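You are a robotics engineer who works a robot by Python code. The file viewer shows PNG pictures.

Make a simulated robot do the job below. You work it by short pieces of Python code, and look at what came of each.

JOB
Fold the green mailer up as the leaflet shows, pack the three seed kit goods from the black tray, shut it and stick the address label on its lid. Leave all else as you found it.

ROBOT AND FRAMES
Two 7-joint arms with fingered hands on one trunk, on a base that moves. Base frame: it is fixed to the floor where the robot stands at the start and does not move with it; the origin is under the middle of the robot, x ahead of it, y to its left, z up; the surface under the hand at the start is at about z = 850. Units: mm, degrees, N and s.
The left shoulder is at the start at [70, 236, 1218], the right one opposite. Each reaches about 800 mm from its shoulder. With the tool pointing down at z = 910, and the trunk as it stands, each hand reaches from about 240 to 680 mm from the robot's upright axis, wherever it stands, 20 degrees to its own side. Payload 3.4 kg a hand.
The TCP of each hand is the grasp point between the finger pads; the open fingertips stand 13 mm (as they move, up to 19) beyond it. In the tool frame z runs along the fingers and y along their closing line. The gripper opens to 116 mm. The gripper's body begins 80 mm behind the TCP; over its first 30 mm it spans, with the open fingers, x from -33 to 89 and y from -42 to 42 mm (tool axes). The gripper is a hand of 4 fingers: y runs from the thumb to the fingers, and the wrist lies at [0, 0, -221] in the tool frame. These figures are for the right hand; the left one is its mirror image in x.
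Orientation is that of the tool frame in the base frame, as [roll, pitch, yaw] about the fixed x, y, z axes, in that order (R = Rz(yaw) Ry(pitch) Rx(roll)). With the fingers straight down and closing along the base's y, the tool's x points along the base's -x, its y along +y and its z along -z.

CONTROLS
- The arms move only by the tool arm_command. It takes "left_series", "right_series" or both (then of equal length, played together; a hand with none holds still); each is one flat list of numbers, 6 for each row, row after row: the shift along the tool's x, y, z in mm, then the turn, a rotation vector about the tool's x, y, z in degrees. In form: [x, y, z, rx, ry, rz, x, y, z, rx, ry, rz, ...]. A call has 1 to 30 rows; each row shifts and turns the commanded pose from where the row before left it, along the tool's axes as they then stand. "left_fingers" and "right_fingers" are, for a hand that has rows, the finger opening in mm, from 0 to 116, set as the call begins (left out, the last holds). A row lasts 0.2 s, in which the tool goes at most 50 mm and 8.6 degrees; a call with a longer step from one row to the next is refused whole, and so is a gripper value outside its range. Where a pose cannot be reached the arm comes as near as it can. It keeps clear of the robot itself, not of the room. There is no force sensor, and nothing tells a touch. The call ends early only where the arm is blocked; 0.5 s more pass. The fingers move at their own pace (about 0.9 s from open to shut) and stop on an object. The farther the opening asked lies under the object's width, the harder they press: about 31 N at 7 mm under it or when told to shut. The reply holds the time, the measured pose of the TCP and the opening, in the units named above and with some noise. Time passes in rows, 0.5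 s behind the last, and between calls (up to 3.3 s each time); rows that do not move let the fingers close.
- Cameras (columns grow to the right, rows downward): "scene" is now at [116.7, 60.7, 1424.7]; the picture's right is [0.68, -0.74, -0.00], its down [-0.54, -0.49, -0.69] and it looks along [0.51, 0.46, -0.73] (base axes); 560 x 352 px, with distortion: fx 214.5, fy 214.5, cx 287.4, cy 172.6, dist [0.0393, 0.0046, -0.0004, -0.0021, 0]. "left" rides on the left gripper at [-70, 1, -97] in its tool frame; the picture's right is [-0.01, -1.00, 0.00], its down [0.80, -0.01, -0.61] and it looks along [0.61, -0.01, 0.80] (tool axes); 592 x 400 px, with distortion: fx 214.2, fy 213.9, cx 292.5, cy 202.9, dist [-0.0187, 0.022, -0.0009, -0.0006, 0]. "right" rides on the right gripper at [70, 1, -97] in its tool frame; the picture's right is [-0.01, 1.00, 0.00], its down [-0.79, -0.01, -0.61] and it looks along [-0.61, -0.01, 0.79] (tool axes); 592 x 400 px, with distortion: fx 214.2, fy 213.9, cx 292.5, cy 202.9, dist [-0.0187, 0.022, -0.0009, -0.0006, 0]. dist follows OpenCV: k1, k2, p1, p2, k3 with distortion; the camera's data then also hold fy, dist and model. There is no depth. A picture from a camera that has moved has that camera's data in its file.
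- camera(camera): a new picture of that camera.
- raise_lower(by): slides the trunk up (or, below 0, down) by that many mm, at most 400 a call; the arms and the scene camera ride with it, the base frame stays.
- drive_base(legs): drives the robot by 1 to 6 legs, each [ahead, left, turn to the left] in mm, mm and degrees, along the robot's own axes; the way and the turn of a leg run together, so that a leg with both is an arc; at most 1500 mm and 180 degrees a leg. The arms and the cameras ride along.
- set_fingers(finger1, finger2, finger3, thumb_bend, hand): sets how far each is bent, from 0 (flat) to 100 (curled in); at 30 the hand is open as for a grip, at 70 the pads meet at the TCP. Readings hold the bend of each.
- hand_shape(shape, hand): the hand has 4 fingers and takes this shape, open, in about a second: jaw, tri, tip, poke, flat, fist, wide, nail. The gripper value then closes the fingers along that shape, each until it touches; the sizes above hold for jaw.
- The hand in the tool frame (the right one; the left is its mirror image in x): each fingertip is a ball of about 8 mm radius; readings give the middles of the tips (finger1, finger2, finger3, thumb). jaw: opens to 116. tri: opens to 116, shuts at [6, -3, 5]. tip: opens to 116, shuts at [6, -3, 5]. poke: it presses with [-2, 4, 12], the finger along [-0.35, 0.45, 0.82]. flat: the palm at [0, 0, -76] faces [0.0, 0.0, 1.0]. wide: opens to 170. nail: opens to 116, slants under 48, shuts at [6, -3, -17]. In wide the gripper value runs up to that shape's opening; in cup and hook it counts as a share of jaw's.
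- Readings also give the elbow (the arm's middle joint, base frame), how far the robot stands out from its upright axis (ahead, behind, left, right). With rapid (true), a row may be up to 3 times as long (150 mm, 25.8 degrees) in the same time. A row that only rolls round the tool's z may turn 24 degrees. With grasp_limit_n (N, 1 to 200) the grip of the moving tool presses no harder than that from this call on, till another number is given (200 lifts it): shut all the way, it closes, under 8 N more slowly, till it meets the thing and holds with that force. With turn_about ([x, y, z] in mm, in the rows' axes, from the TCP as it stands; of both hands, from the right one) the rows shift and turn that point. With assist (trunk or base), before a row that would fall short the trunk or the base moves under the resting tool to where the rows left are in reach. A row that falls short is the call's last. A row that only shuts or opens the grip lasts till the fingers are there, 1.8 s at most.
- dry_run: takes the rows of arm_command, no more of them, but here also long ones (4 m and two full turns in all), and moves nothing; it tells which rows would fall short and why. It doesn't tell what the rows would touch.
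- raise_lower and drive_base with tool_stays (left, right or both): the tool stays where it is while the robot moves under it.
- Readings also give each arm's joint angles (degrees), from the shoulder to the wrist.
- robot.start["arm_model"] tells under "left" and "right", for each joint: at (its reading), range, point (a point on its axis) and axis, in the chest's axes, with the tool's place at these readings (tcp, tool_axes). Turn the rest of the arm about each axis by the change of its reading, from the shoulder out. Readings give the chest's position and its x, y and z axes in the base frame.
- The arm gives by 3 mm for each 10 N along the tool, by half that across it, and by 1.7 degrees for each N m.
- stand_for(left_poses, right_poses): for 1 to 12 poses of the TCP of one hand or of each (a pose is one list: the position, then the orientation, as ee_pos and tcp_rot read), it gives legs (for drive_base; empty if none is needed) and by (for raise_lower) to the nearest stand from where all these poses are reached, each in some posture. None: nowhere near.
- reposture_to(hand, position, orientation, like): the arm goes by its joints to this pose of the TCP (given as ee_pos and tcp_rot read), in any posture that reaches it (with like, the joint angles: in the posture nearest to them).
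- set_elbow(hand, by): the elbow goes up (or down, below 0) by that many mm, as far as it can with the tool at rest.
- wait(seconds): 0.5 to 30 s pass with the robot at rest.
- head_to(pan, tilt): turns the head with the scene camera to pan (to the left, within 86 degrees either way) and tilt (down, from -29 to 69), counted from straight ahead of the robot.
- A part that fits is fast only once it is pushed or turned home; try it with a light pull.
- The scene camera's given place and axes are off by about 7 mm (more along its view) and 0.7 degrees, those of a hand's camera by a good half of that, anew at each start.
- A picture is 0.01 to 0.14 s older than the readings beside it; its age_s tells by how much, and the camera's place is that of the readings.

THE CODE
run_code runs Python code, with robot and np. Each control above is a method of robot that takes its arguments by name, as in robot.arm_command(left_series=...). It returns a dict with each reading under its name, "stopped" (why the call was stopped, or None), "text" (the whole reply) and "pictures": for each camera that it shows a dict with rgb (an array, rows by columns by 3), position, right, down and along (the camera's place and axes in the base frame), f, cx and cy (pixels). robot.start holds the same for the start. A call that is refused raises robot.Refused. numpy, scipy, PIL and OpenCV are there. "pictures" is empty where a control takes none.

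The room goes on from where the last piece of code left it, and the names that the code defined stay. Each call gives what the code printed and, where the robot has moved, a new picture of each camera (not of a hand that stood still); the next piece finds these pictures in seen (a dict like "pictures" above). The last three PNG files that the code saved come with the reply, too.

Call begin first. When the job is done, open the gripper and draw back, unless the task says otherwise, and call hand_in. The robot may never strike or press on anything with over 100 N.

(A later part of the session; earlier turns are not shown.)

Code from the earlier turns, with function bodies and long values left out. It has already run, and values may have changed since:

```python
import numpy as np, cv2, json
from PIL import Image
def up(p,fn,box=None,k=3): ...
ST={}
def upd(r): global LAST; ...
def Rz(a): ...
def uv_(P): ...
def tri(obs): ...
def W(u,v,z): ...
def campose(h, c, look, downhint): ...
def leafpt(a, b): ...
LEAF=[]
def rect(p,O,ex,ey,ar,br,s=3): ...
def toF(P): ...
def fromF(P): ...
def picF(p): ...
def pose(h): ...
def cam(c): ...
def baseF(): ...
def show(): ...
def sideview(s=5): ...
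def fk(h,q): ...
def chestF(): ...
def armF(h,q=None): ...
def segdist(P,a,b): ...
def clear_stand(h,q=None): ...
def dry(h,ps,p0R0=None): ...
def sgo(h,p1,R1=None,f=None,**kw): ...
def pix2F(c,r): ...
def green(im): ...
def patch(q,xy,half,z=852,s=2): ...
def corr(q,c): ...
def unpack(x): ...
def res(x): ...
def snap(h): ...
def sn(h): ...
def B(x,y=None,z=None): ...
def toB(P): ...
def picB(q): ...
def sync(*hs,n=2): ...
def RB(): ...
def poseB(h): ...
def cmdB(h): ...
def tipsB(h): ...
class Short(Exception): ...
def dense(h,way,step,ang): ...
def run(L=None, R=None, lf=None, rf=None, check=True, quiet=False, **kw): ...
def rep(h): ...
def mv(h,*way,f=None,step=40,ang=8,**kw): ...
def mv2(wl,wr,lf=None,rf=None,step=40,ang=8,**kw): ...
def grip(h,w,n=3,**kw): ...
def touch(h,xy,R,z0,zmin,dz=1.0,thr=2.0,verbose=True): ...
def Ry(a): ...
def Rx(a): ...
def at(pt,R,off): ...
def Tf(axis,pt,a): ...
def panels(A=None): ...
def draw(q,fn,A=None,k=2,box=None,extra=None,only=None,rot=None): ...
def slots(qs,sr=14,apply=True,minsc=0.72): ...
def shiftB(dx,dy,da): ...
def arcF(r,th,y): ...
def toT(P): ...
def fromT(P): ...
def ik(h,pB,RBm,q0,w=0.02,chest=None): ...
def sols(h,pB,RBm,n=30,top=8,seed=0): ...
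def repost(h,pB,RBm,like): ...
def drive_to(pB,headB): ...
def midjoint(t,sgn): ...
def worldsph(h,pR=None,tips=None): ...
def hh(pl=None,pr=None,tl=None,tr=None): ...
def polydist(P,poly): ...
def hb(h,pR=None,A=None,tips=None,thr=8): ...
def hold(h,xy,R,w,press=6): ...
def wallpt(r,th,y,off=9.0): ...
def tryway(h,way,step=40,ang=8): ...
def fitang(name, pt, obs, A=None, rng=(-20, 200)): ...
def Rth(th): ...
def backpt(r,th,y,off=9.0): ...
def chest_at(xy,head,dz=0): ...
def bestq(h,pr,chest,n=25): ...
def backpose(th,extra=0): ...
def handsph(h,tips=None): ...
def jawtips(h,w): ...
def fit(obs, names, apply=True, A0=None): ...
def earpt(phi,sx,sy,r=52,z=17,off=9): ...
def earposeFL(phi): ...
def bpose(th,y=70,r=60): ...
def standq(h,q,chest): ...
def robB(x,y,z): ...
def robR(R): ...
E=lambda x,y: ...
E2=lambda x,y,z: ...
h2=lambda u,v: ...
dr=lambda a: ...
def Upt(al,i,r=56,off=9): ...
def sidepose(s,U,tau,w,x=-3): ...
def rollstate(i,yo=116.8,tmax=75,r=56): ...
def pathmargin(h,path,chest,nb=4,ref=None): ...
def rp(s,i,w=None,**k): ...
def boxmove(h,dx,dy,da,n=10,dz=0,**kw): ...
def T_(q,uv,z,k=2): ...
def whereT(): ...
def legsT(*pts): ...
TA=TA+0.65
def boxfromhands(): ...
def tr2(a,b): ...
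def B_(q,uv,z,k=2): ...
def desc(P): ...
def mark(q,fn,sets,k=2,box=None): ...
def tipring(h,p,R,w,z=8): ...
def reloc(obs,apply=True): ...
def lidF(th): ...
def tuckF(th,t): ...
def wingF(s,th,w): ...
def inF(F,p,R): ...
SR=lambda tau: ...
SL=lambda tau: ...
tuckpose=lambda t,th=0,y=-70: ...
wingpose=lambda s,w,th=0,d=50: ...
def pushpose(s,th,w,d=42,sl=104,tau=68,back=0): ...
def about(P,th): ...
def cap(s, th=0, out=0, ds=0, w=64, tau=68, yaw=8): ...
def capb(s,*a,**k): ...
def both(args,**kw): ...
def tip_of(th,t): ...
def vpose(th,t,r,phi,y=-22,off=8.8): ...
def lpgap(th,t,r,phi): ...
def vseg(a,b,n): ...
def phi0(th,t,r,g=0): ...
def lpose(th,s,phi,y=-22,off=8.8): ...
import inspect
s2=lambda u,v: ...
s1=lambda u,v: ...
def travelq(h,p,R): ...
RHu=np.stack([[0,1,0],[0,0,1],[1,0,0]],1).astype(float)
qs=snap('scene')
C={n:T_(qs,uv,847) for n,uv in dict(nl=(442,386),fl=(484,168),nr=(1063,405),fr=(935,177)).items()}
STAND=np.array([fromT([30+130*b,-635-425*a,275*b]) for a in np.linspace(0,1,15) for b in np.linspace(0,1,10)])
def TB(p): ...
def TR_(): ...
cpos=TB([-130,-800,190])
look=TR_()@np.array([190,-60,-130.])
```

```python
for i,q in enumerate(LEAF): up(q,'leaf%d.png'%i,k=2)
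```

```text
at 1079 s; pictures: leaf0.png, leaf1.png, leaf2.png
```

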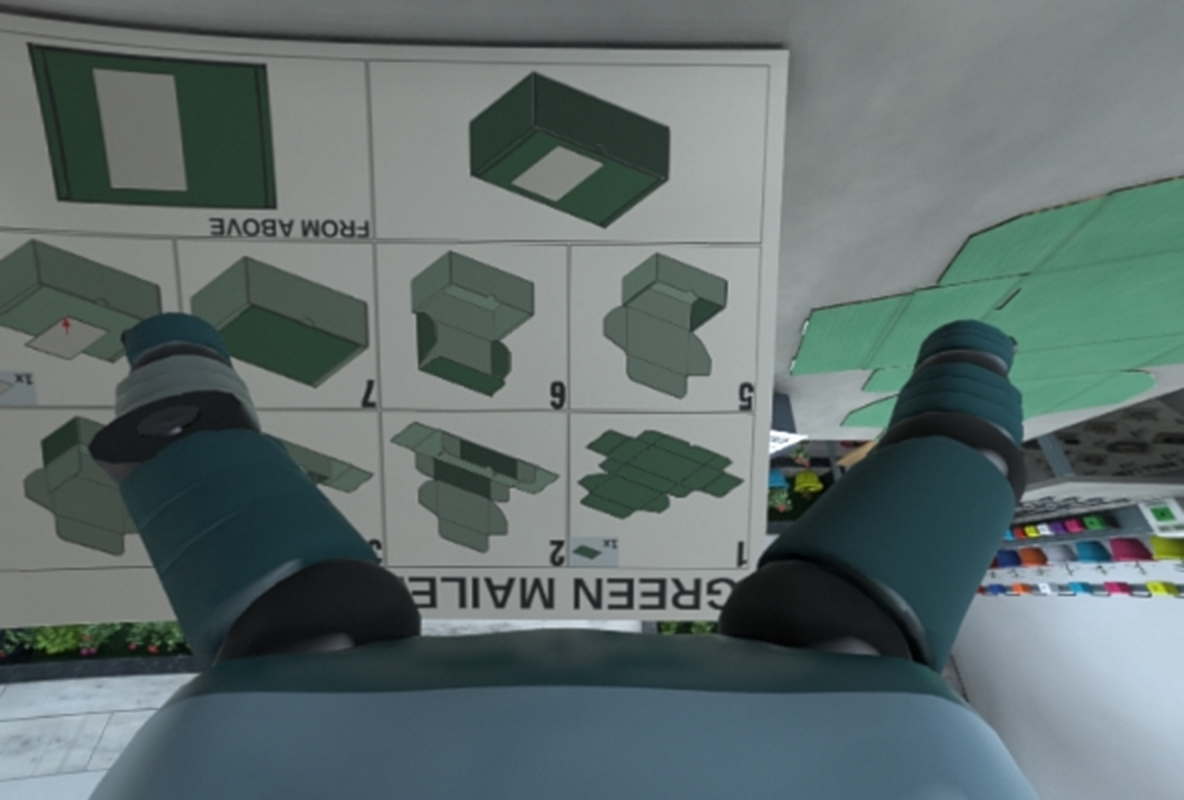

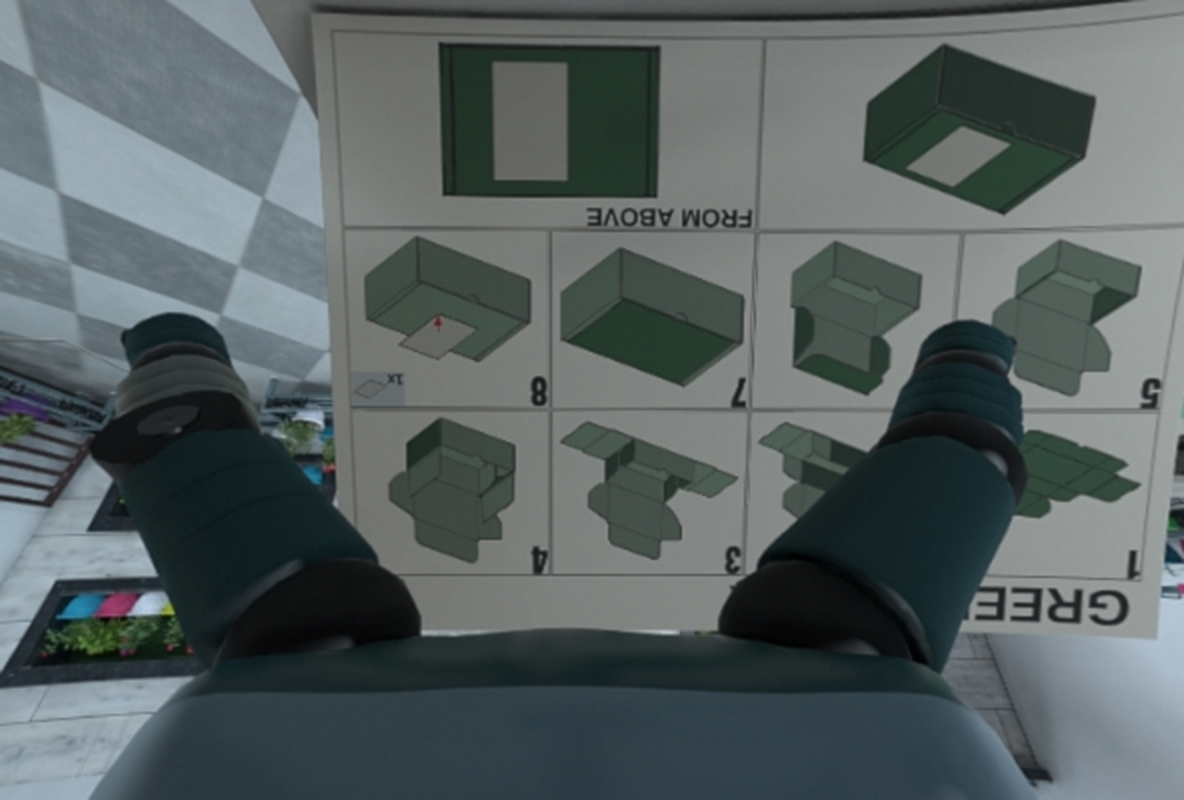

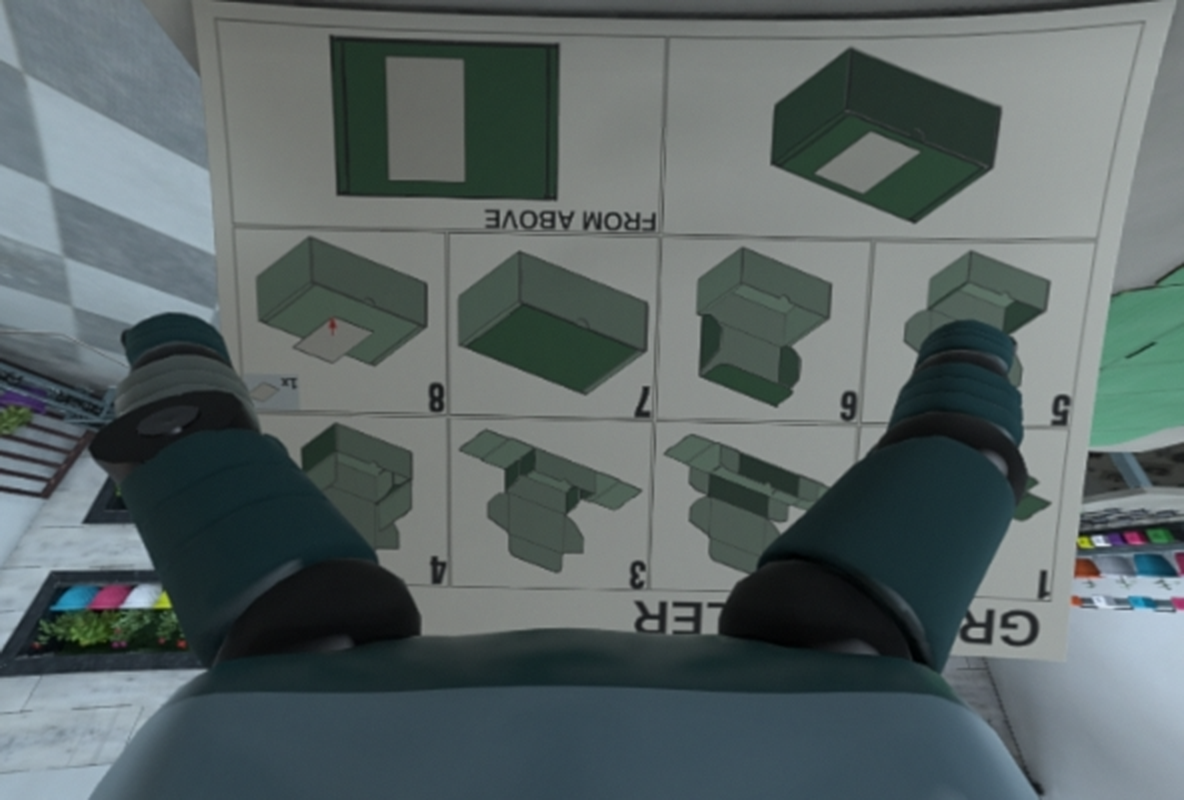

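```python
legsT((-305,-200))
upd(robot.raise_lower(by=-110)); sync('left','right')
upd(robot.head_to(pan=-18,tilt=48))
qs=snap('scene'); up(qs,'s.png',k=2); qr=snap('right'); up(qr,'r.png',k=2)
for h in('left','right'): print(toT(pose(h)[0]).round(), ST[h+'_joint angles'])
print(clear_stand('right'))
```

```text
T (array([-309.1, -199.9]), np.float64(1.0314747680248502)) 53.7 115.8
[191. -28. 200.] [-19.0, 15.2, -20.9, 127.2, -57.1, -29.2, -119.4]
[ 195. -370.  200.] [-15.0, 26.2, -25.7, 128.0, -58.4, -38.2, 70.6]
215.3495930723514
at 1087 s; pictures: scene, right, left, s.png, r.png
```

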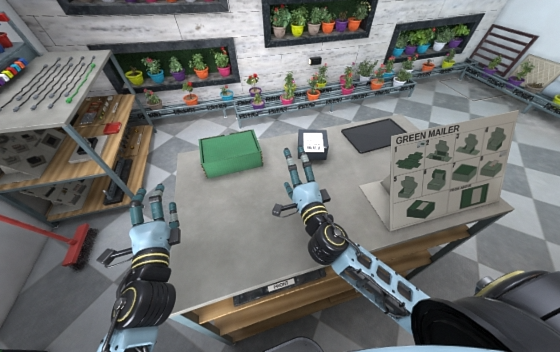

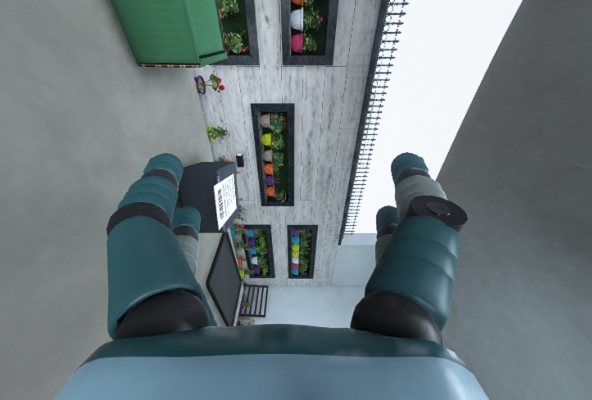

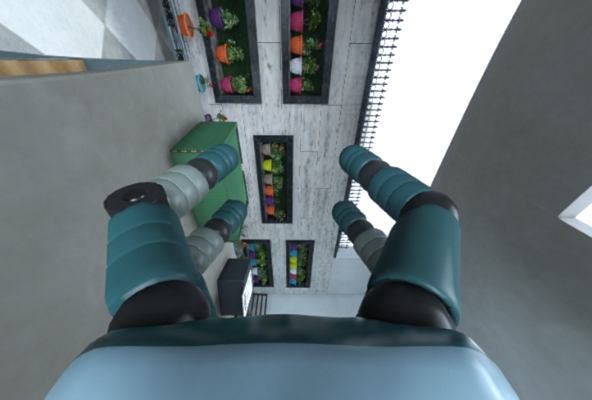

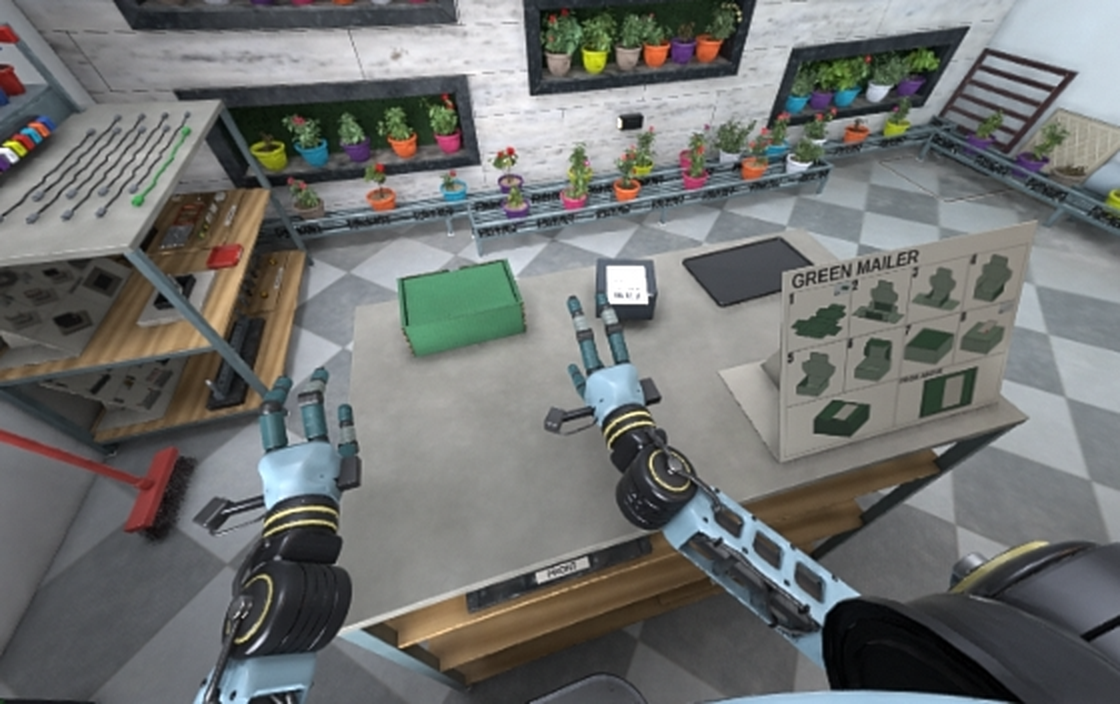

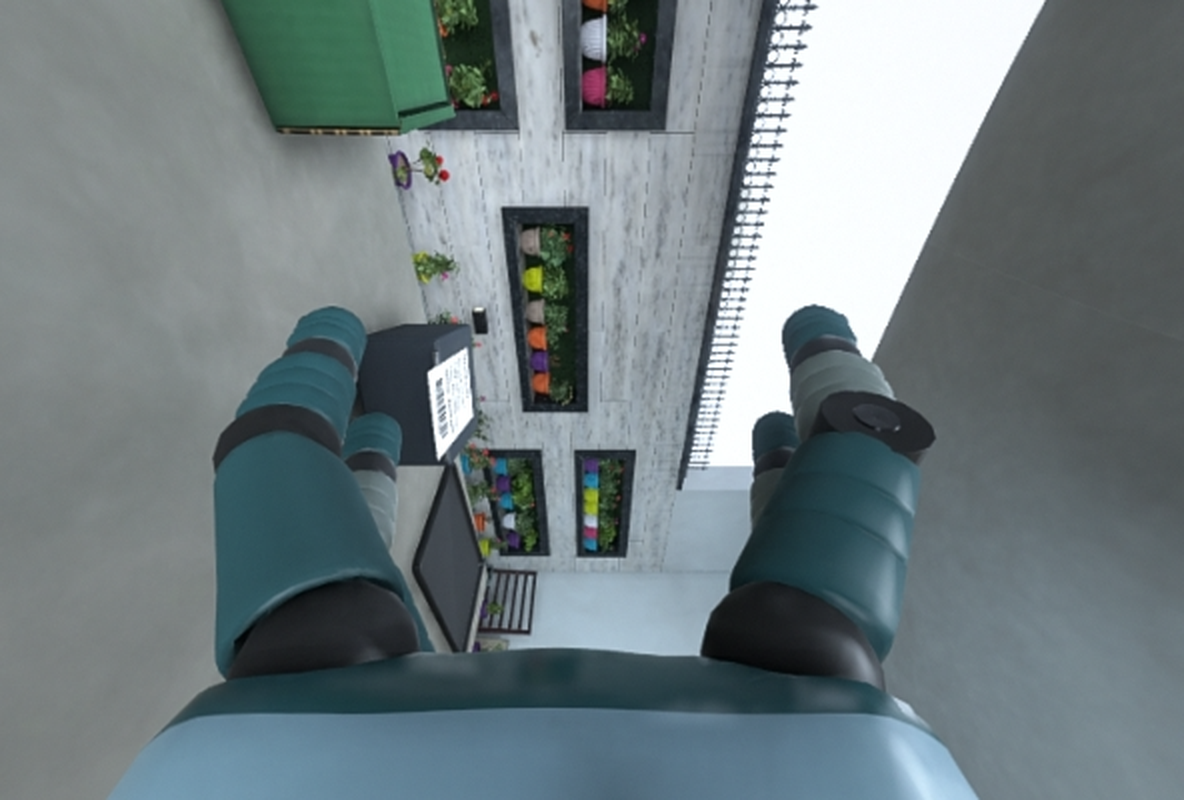

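```python
LH=159.0; LE=np.array([130,292,75.])
def RP(pitch=0,roll=0,hd=None): return Rz(LH if hd is None else hd)@Ry(pitch)@RHu@Rz(roll)
def LP(a,b,z): return np.r_[LE[:2],0]+Rz(LH)@np.array([a,b,z],float)
print(RP(20,60)[:,0])
mv('right',(LP(-90,0,190),RP(20,60)),f=90)
V1=snap('right'); up(V1,'r1.png',k=2)
mv('right',(LP(-20,0,165),RP(25,70)))
V2=snap('right'); up(V2,'r2.png',k=2); print(ST['right_joint angles'])
```

```text
[-0.5 -0.4  0.8]
right at [212.2 258.3 190.6] err [-1.8 -1.4  0.6] rot [0.1 0.2 0.2] w 89.7 stand 143
right at [148.6 282.7 166.1] err [-0.1 -2.2  1.1] rot [-0.1  0.2  0.1] w 89.7 stand 141
[15.9, 1.5, -0.5, 98.7, -22.1, -53.5, 94.0]
at 1091 s; pictures: scene, right, r1.png, r2.png
```

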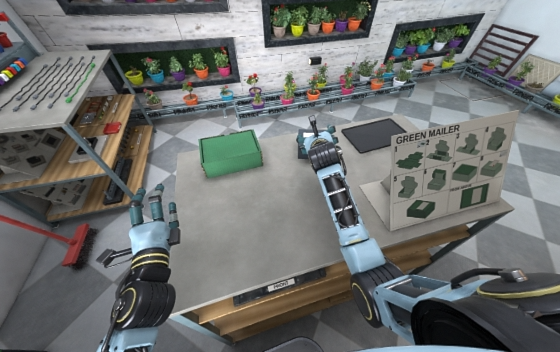

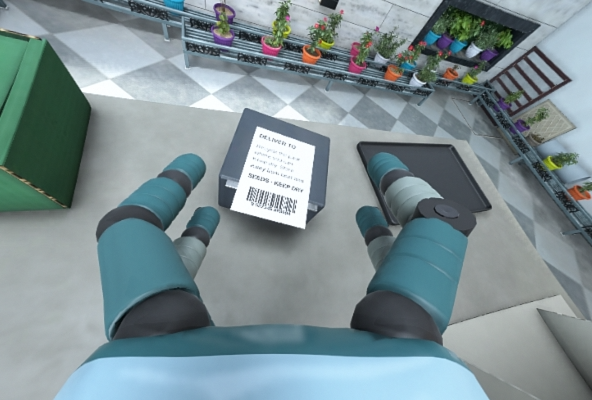

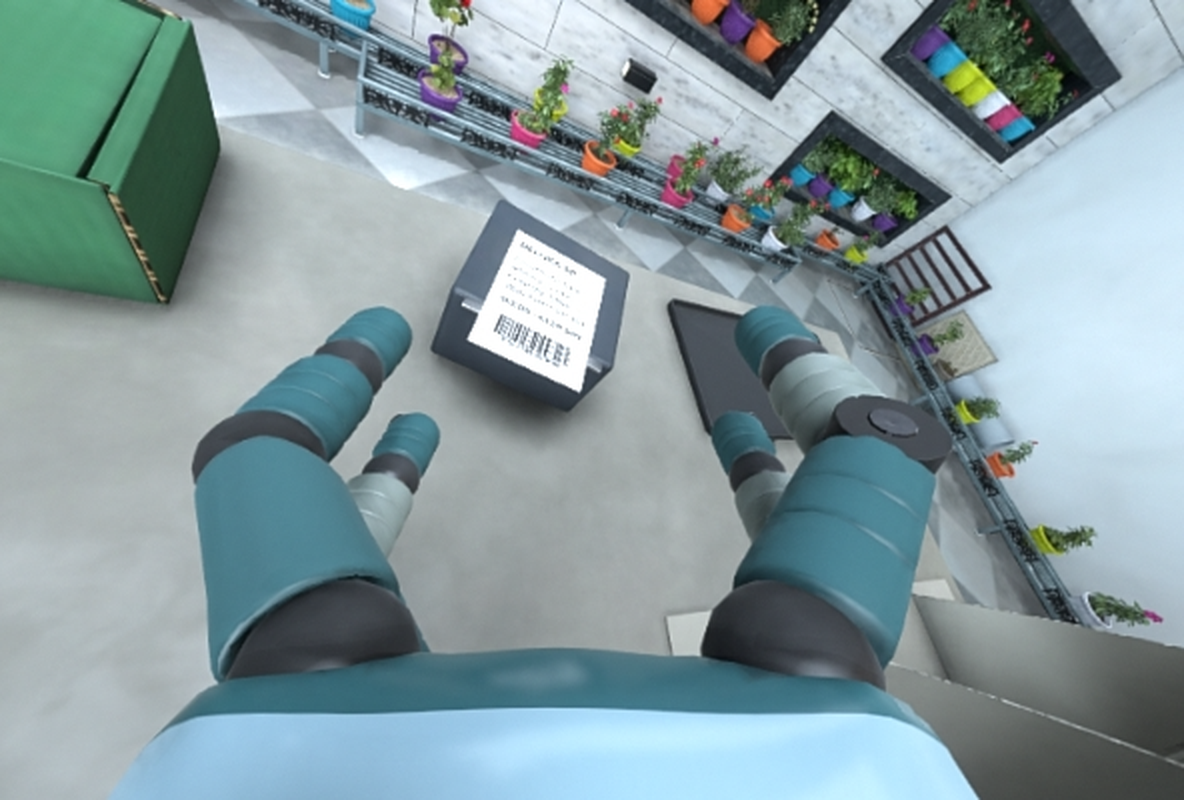

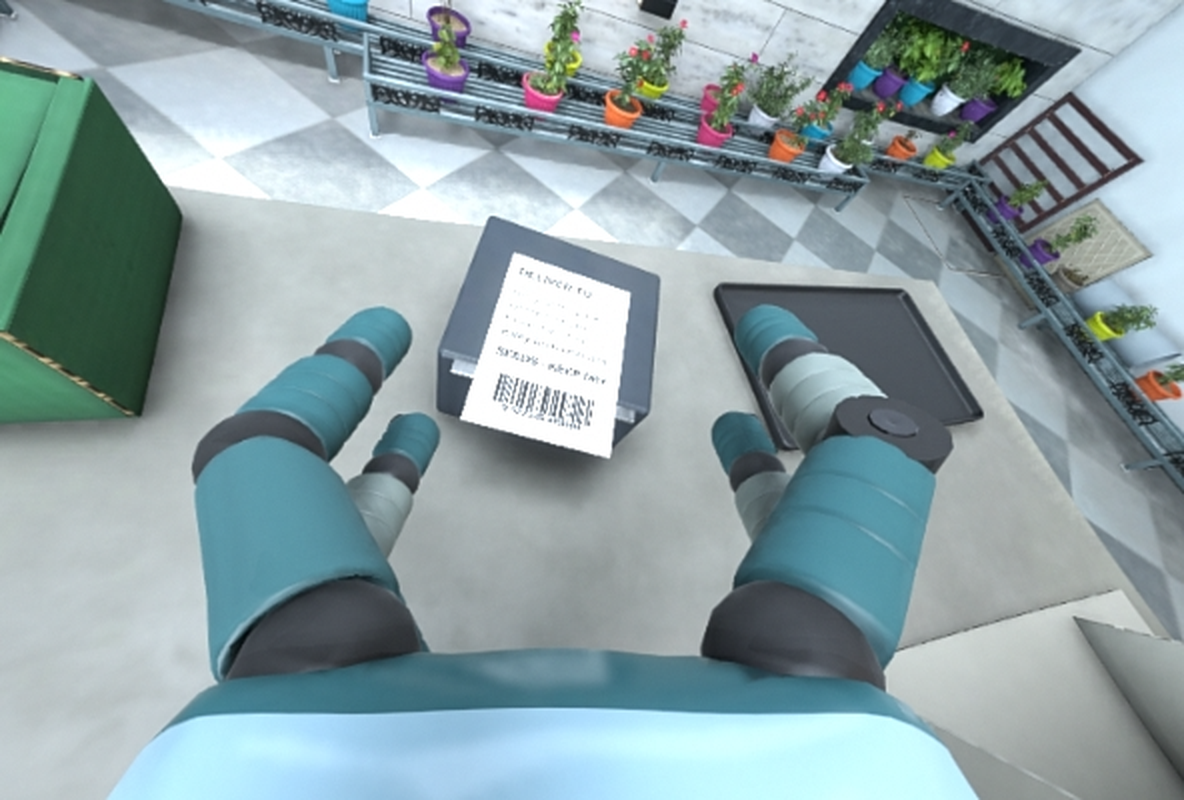

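```python
c1=[(518,228),(606,278),(581,391),(467,340)]; c2=[(513,252),(630,290),(611,459),(460,419)]; c0=[(467,347),(474,415),(440,460),(428,372)]
LC=[]
for a,b,c in zip(c1,c2,c0):
    X,res=tri([(V1,h2(*a)),(V2,h2(*b)),(qr,h2(*c))]); LC.append(toB(X).ravel()); print(LC[-1].round(1),np.round(res,1).ravel())
LC=np.array(LC); desc(LC)
for a,b in zip([(502,199),(629,272),(612,366),(453,290),(461,305),(606,372)],[(492,216),(660,276),(651,411),(439,352),(451,371),(634,423)]):
    X,res=tri([(V1,h2(*a)),(V2,h2(*b))]); print(toB(X).round(1),np.round(res,1).ravel())
up(V2,'r2.png',box=(200,95,350,245),k=7)
```

```text
[  5.9 301.   78.7] [-0.4  0.4 -1.  -1.6 -0.2  1. ]
[ 33.  371.1  80.1] [-0.6 -0.4 -1.  -0.8 -0.1  1.2]
[140.7 330.5  81.1] [-0.5 -0.2 -1.5 -1.1  0.2  1.5]
[112.8 260.7  78.5] [-0.2 -0.4 -1.7 -0.9 -0.3  1.4]
[ 73.1 315.8  79.6] L 114.7 W 75.2 ang -20.6
[-20.2 291.9  79.2] [ 0.5  0.7 -0.8 -0.7]
[ 27.4 391.9  86.7] [ 0.4  0.1 -0.5 -0.1]
[116.9 361.7  79.4] [ 0.7  0.2 -1.  -0.1]
[ 73.5 255.1  73.5] [ 0.4  0.4 -0.6 -0.4]
[ 85.1 259.8  74.3] [ 0.6  0.5 -0.8 -0.5]
[125.8 349.1  84.8] [-1.  -0.4  1.3  0.3]
at 1091 s; pictures: r2.png
```

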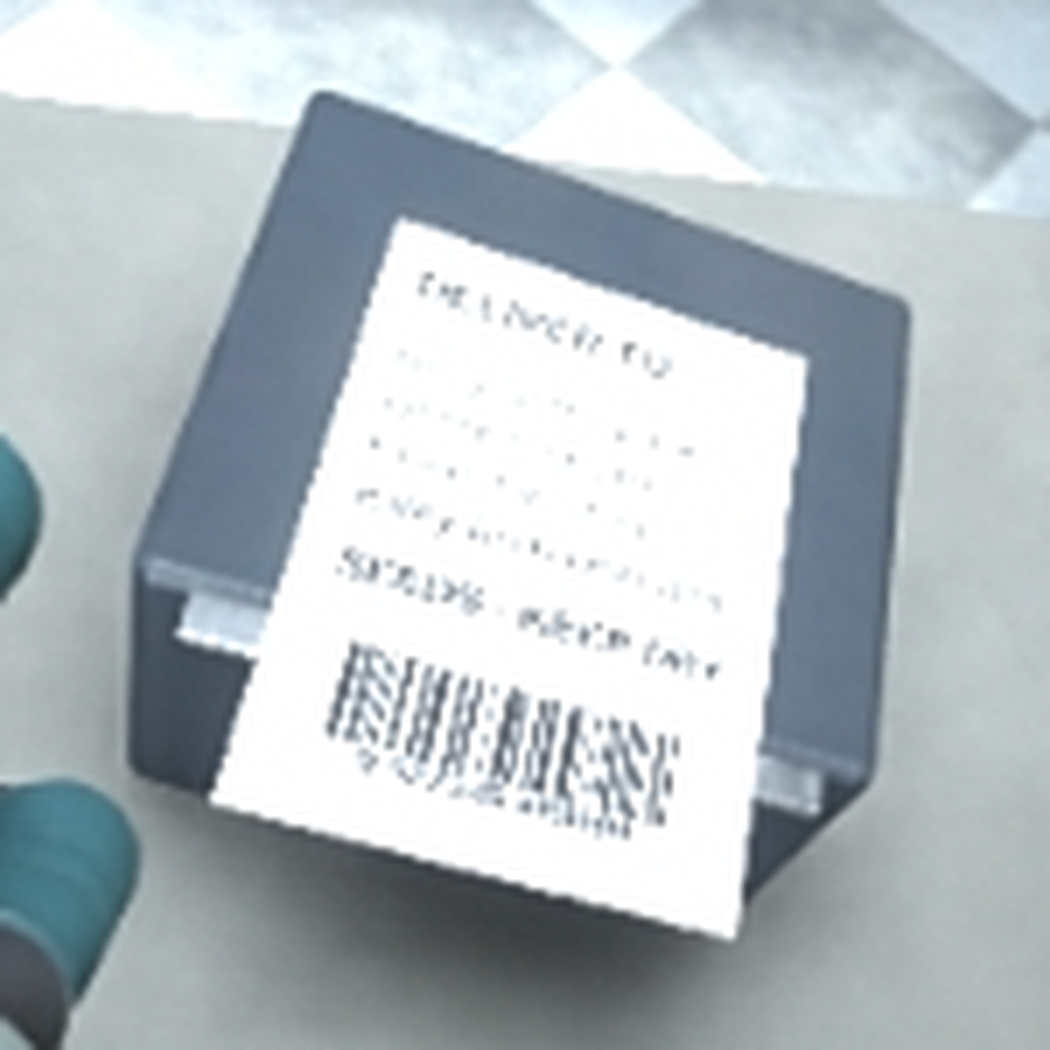

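```python
LE=np.array([126.8,295.6,79.6]); LH=159.4
mv('right',(LP(-70,0,150),RP(15,30)),(LP(-60,0,110),RP(3,0)),(LP(-40,0,80),RP(0,0)),f=34)
grip('right',34,n=2)
V3=snap('right'); up(V3,'r1.png',k=2); print(ST['right_joint angles'],tipsB('right').round(1))
mark(V3,'r2.png',[(LC,(255,0,0))],k=6,box=(220,80,380,260))
```

```text
right at [163.4 280.3  78.4] err [-0.8 -1.2 -1.6] rot [-0.2  0.1  0. ] w 33.6 stand 135
right at [163.3 280.5  78.1] err [-0.9 -1.  -1.9] rot [-0.2 -0.   0. ] w 33.6 stand 134
[9.3, 16.1, -20.8, 76.8, -84.5, -36.6, 106.2] [[151.8 264.  102.9]
 [165.1 300.5 102.7]
 [165.3 300.   53. ]
 [152.1 265.6  53.8]]
at 1094 s; pictures: scene, right, r1.png, r2.png
```

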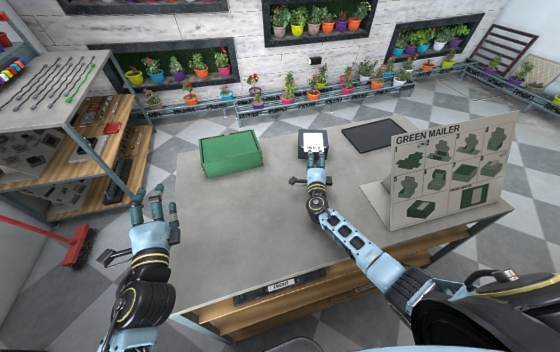

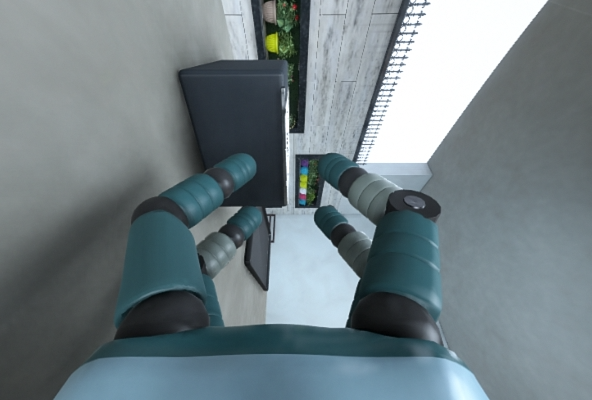

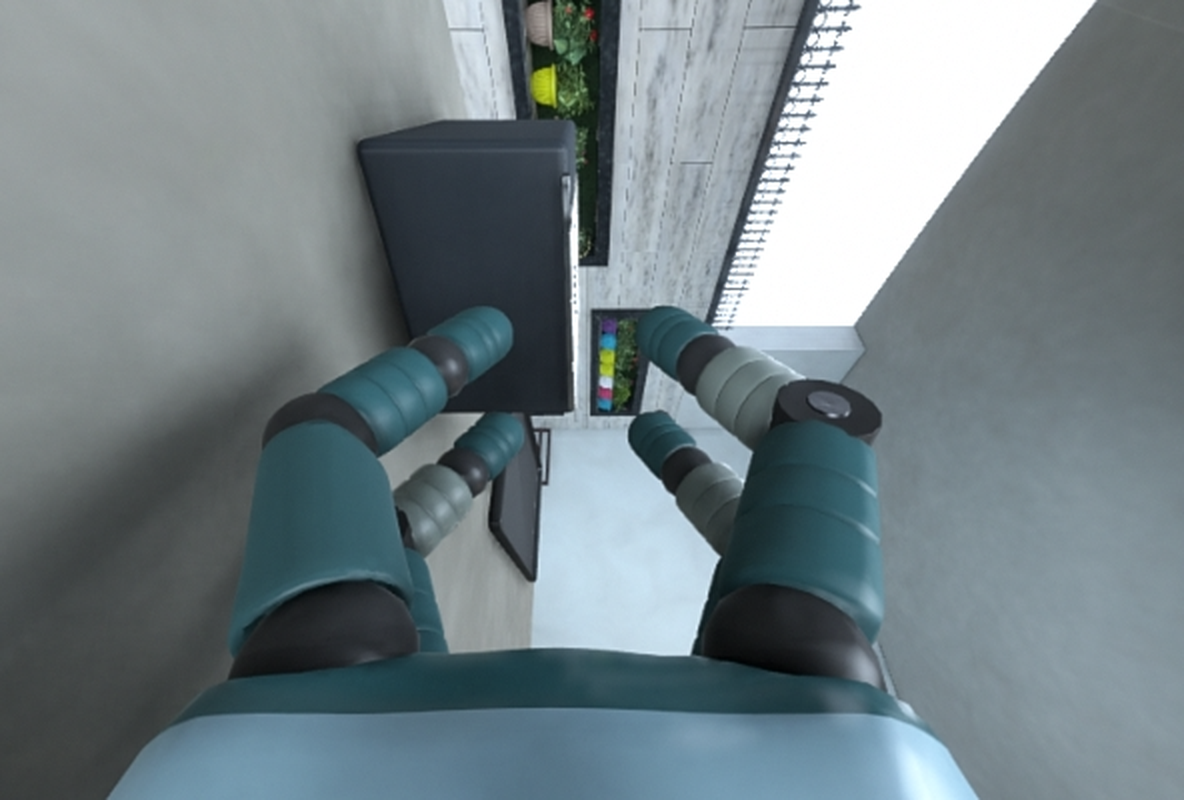

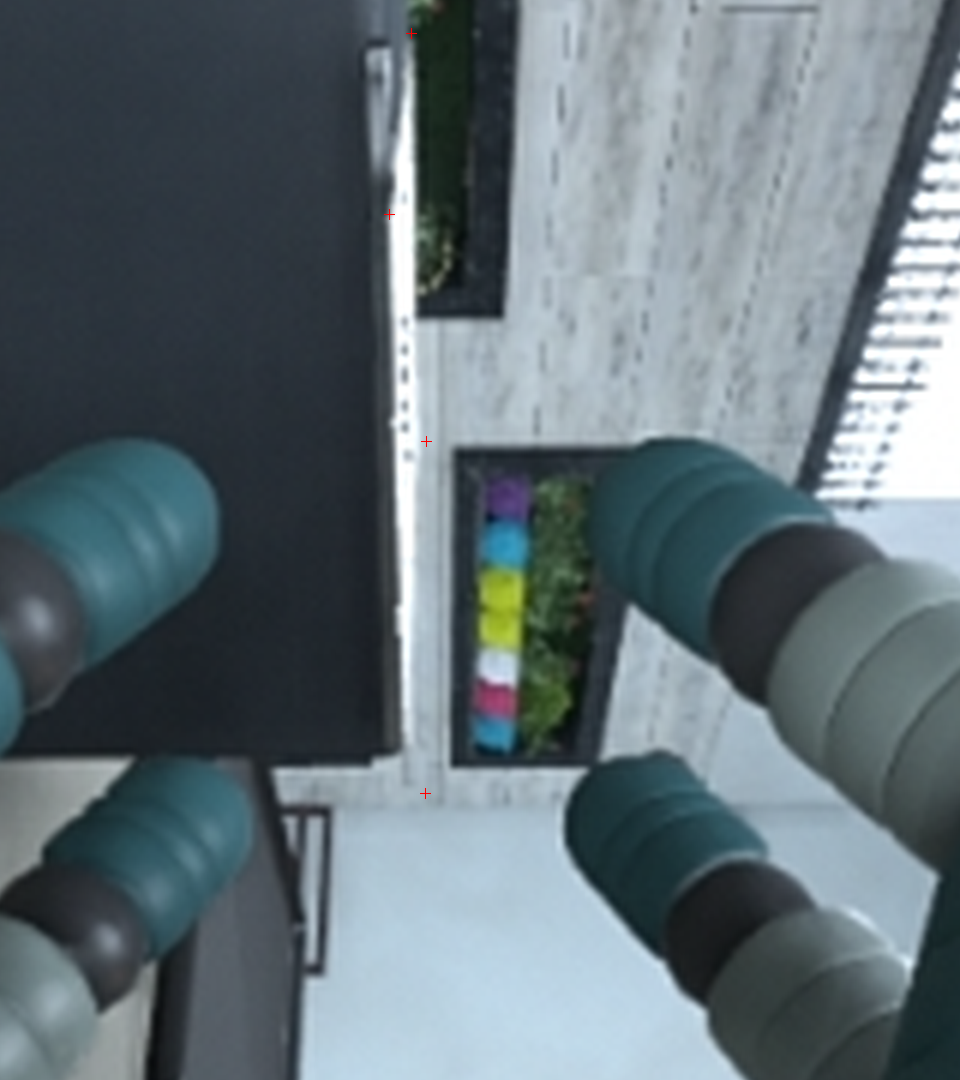

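```python
mv('right',(LP(-15,1,79),RP(0,0)),f=22,step=12)
mv('right',(LP(1.5,1,79),RP(0,0)),(LP(1.5,1,79),RP(0,0)),step=6)
V4=snap('right'); print(tipsB('right').round(1), (Rz(LH).T@(poseB('right')[0]-LE)).round(1))
mark(V4,'r2.png',[(LC,(255,0,0))],k=6,box=(210,90,380,270))
qs=snap('scene'); up(qs,'s1.png',box=(280,115,350,185),k=12)
```

```text
right at [139.5 289.5  79.5] err [-1.   0.1  0.5] rot [-0.2 -0.   0. ] w 21.8 stand 125
right at [124.  295.3  80.1] err [-1.1  0.1  1.1] rot [-0.2 -0.   0. ] w 22.9 stand 119
[[113.8 278.7  97.6]
 [125.8 315.   98.5]
 [126.6 314.2  60.7]
 [114.2 280.4  60.8]] [2.6 1.2 0.5]
at 1097 s; pictures: scene, right, r2.png, s1.png
```

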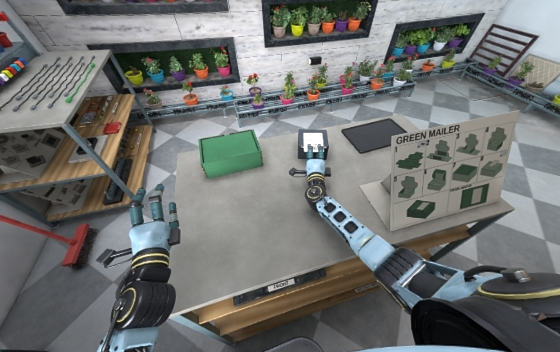

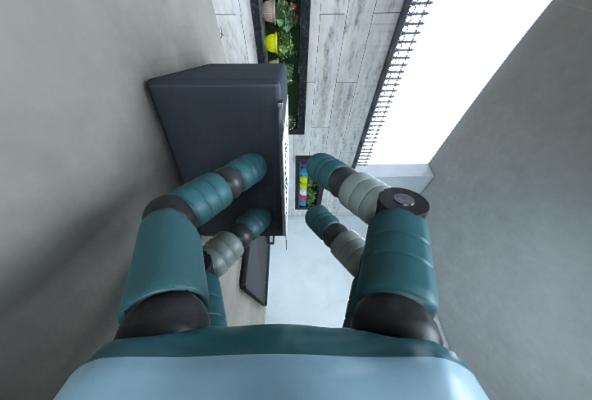

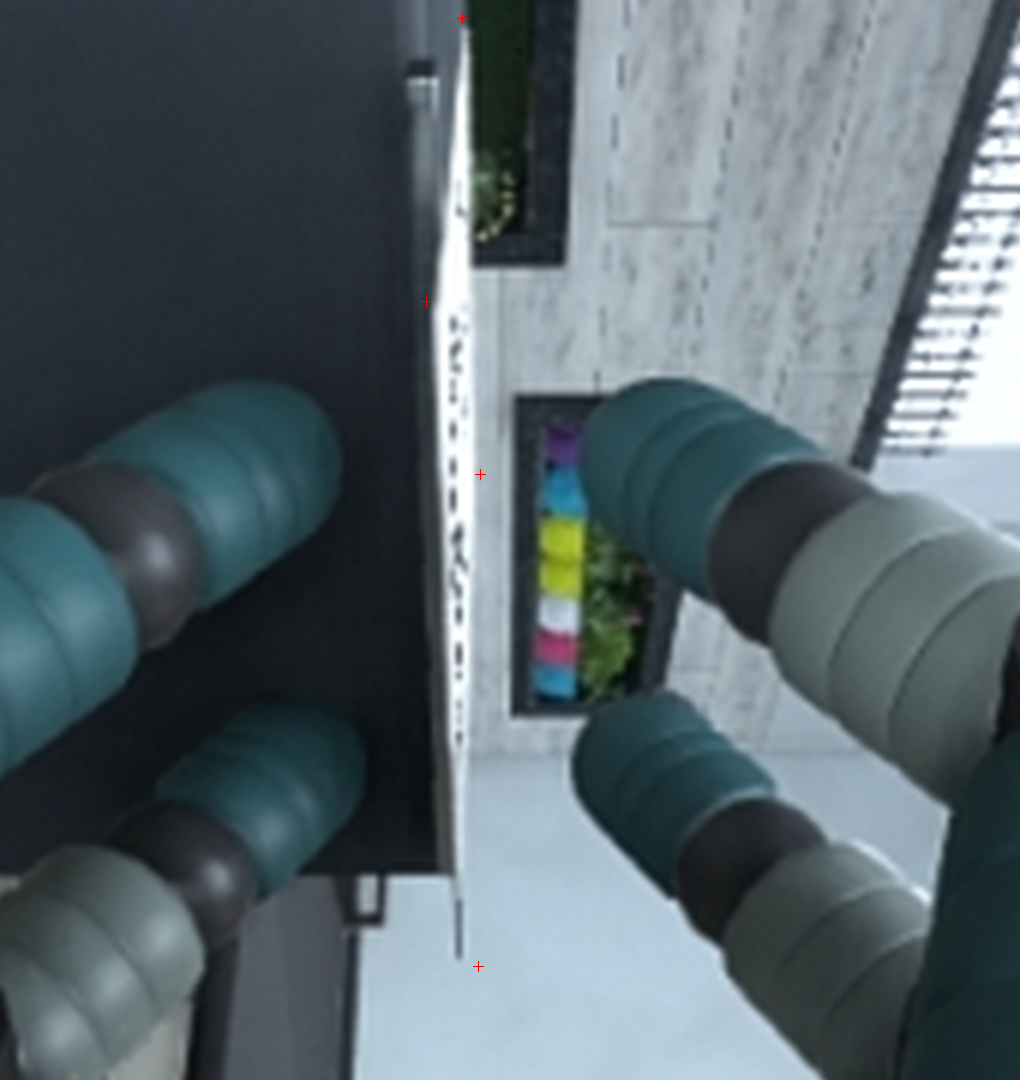

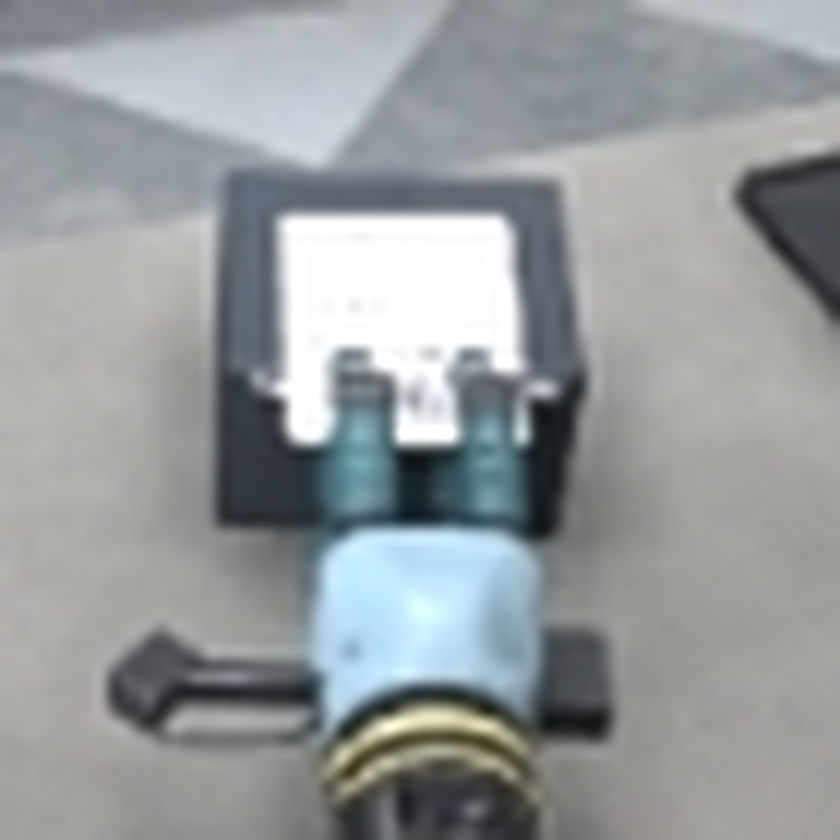

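```python
mv('right',(LP(2,0.5,77),RP(0,0)),(LP(2,0.5,77),RP(0,0)),step=6)
grip('right',0,n=5,grasp_limit_n=14)
V5=snap('right'); print(tipsB('right').round(1), (Rz(LH).T@(poseB('right')[0]-LE)).round(1), ST['right_bend'])
mark(V5,'r2.png',[(LC,(255,0,0))],k=6,box=(210,90,380,270))
```

```text
right at [122.8 294.5  78.5] err [-1.9 -1.3  1.5] rot [-0.2 -0.   0. ] w 22.9 stand 119
right at [122.6 295.1  78.6] err [-2.1 -0.8  1.6] rot [-0.1 -0.1  0. ] w 0.1 stand 118
[[111.3 279.3  84.1]
 [125.1 314.1  84.5]
 [126.4 314.5  72.8]
 [113.  279.9  73.2]] [ 3.7  2.  -1. ] [71.0, 71.0, 71.0, 71.0]
at 1099 s; pictures: scene, right, r2.png
```

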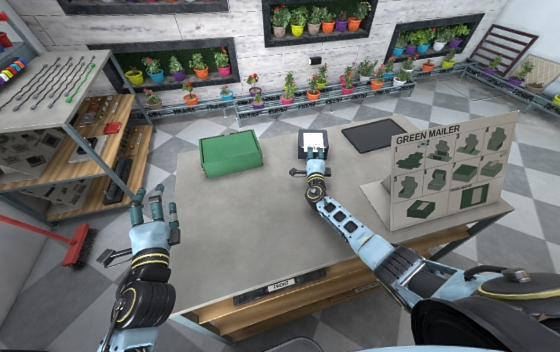

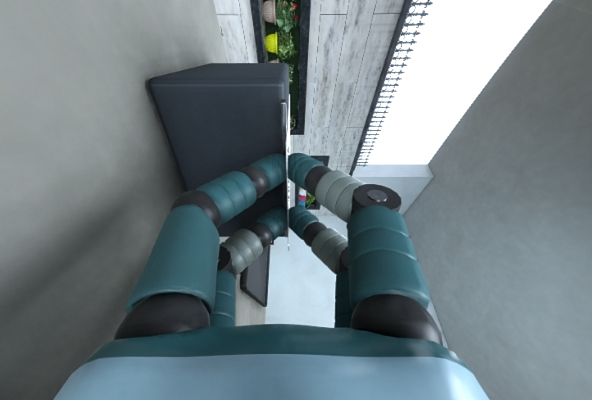

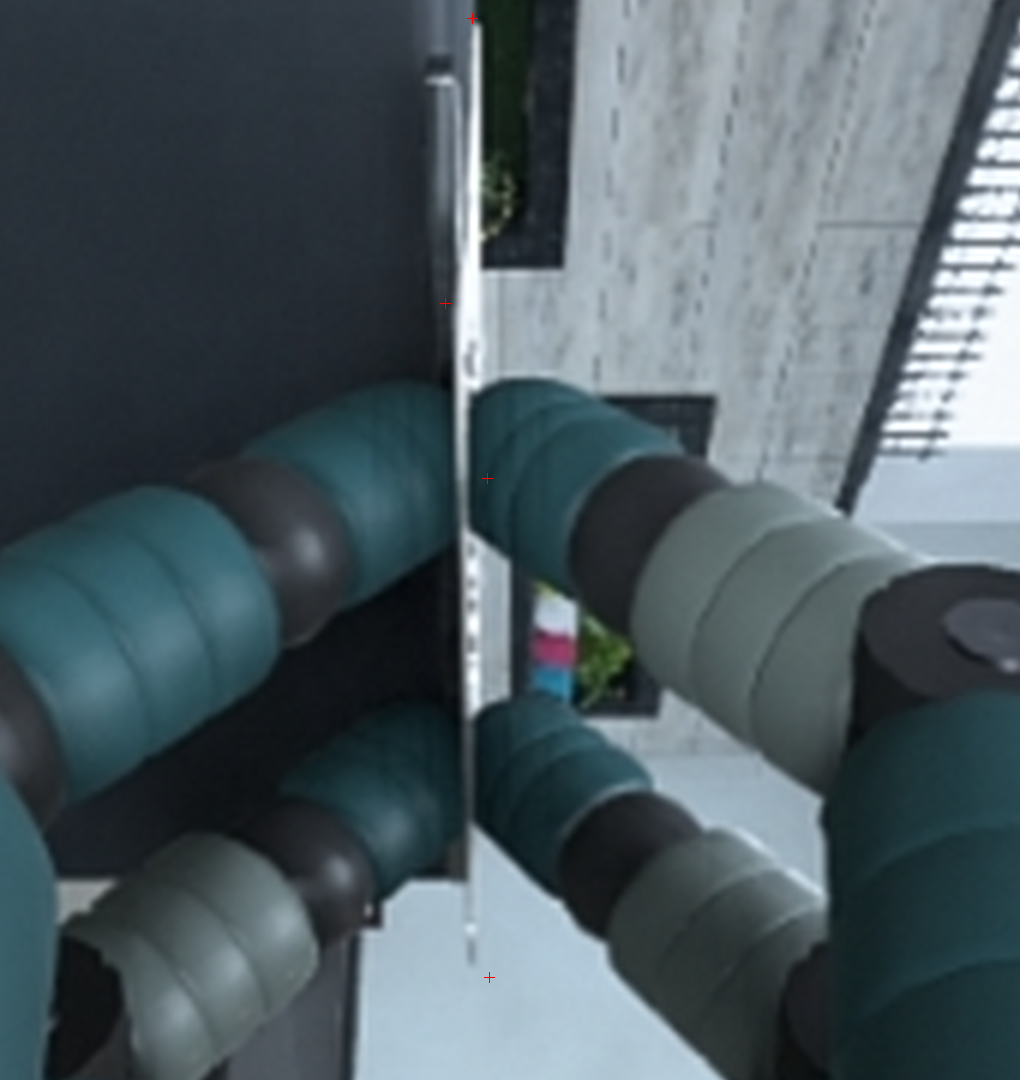

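```python
qs0=snap('scene')
mv('right',(LP(-13,0.5,80),RP(0,0)),step=3)
V6=snap('right'); print((Rz(LH).T@(poseB('right')[0]-LE)).round(1), ST['right_bend'])
mark(V6,'r2.png',[(LC,(255,0,0))],k=4,box=(140,50,380,270))
qs=snap('scene'); 
a=np.array(Image.fromarray(qs0['rgb']).crop((285,120,345,180)).resize((600,600),Image.LANCZOS)); b=np.array(Image.fromarray(qs['rgb']).crop((285,120,345,180)).resize((600,600),Image.LANCZOS))
Image.fromarray(np.hstack([a,b])).save('s1.png')
```

```text
right at [138.5 290.2  78. ] err [-0.3 -0.3 -2. ] rot [-0.2 -0.2  0.2] w 0.1 stand 123
[-12.9   0.9  -1.6] [71.0, 71.0, 71.0, 70.0]
at 1101 s; pictures: scene, right, r2.png, s1.png
```

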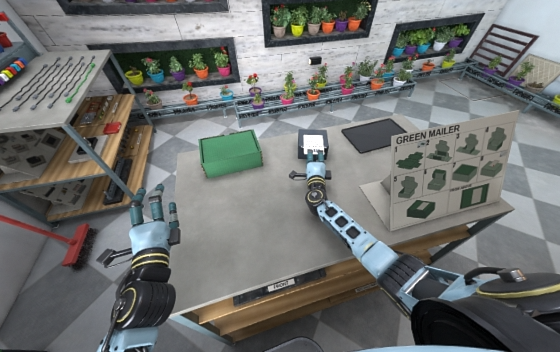

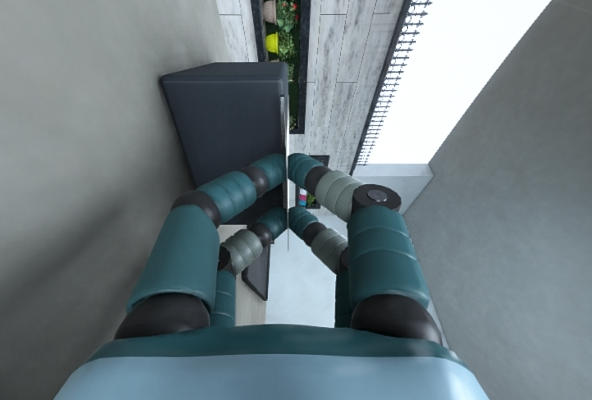

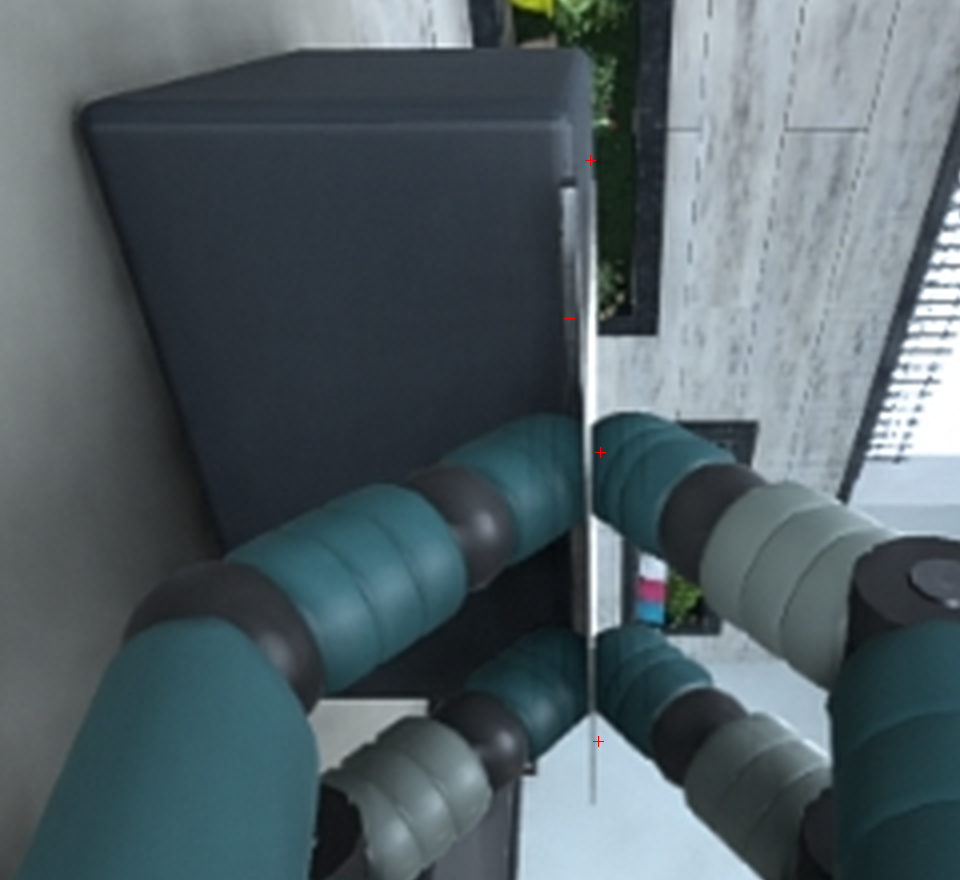

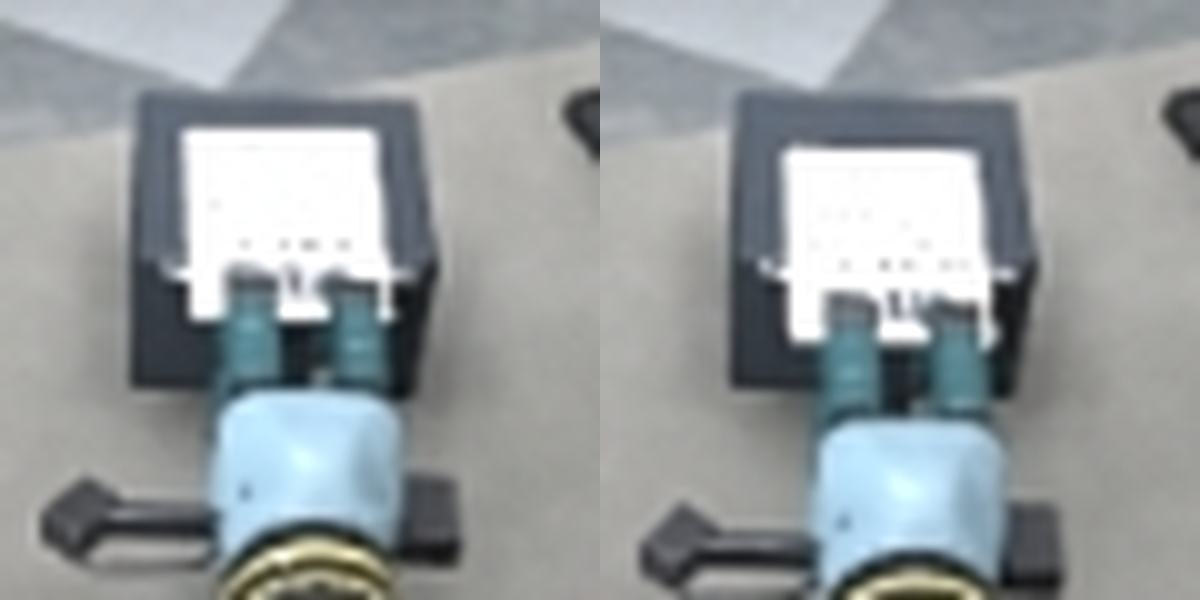

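```python
mv('right',(LP(-50,0.5,88),RP(0,0)),(LP(-105,0.5,105),RP(0,0)),step=7)
V7=snap('right'); up(V7,'r2.png',box=(140,50,380,270),k=4)
qs=snap('scene'); up(qs,'s1.png',box=(275,115,365,205),k=10)
print(ST['right_bend'],ST['right_joint angles'])
```

```text
right at [223.6 256.8 105.7] err [-1.3 -1.4  0.7] rot [-0.2 -0.2  0.2] w 0.1 stand 158
[71.0, 71.0, 71.0, 70.0] [-3.8, 16.7, -19.2, 96.3, -79.1, -40.1, 94.7]
at 1105 s; pictures: scene, right, r2.png, s1.png
```

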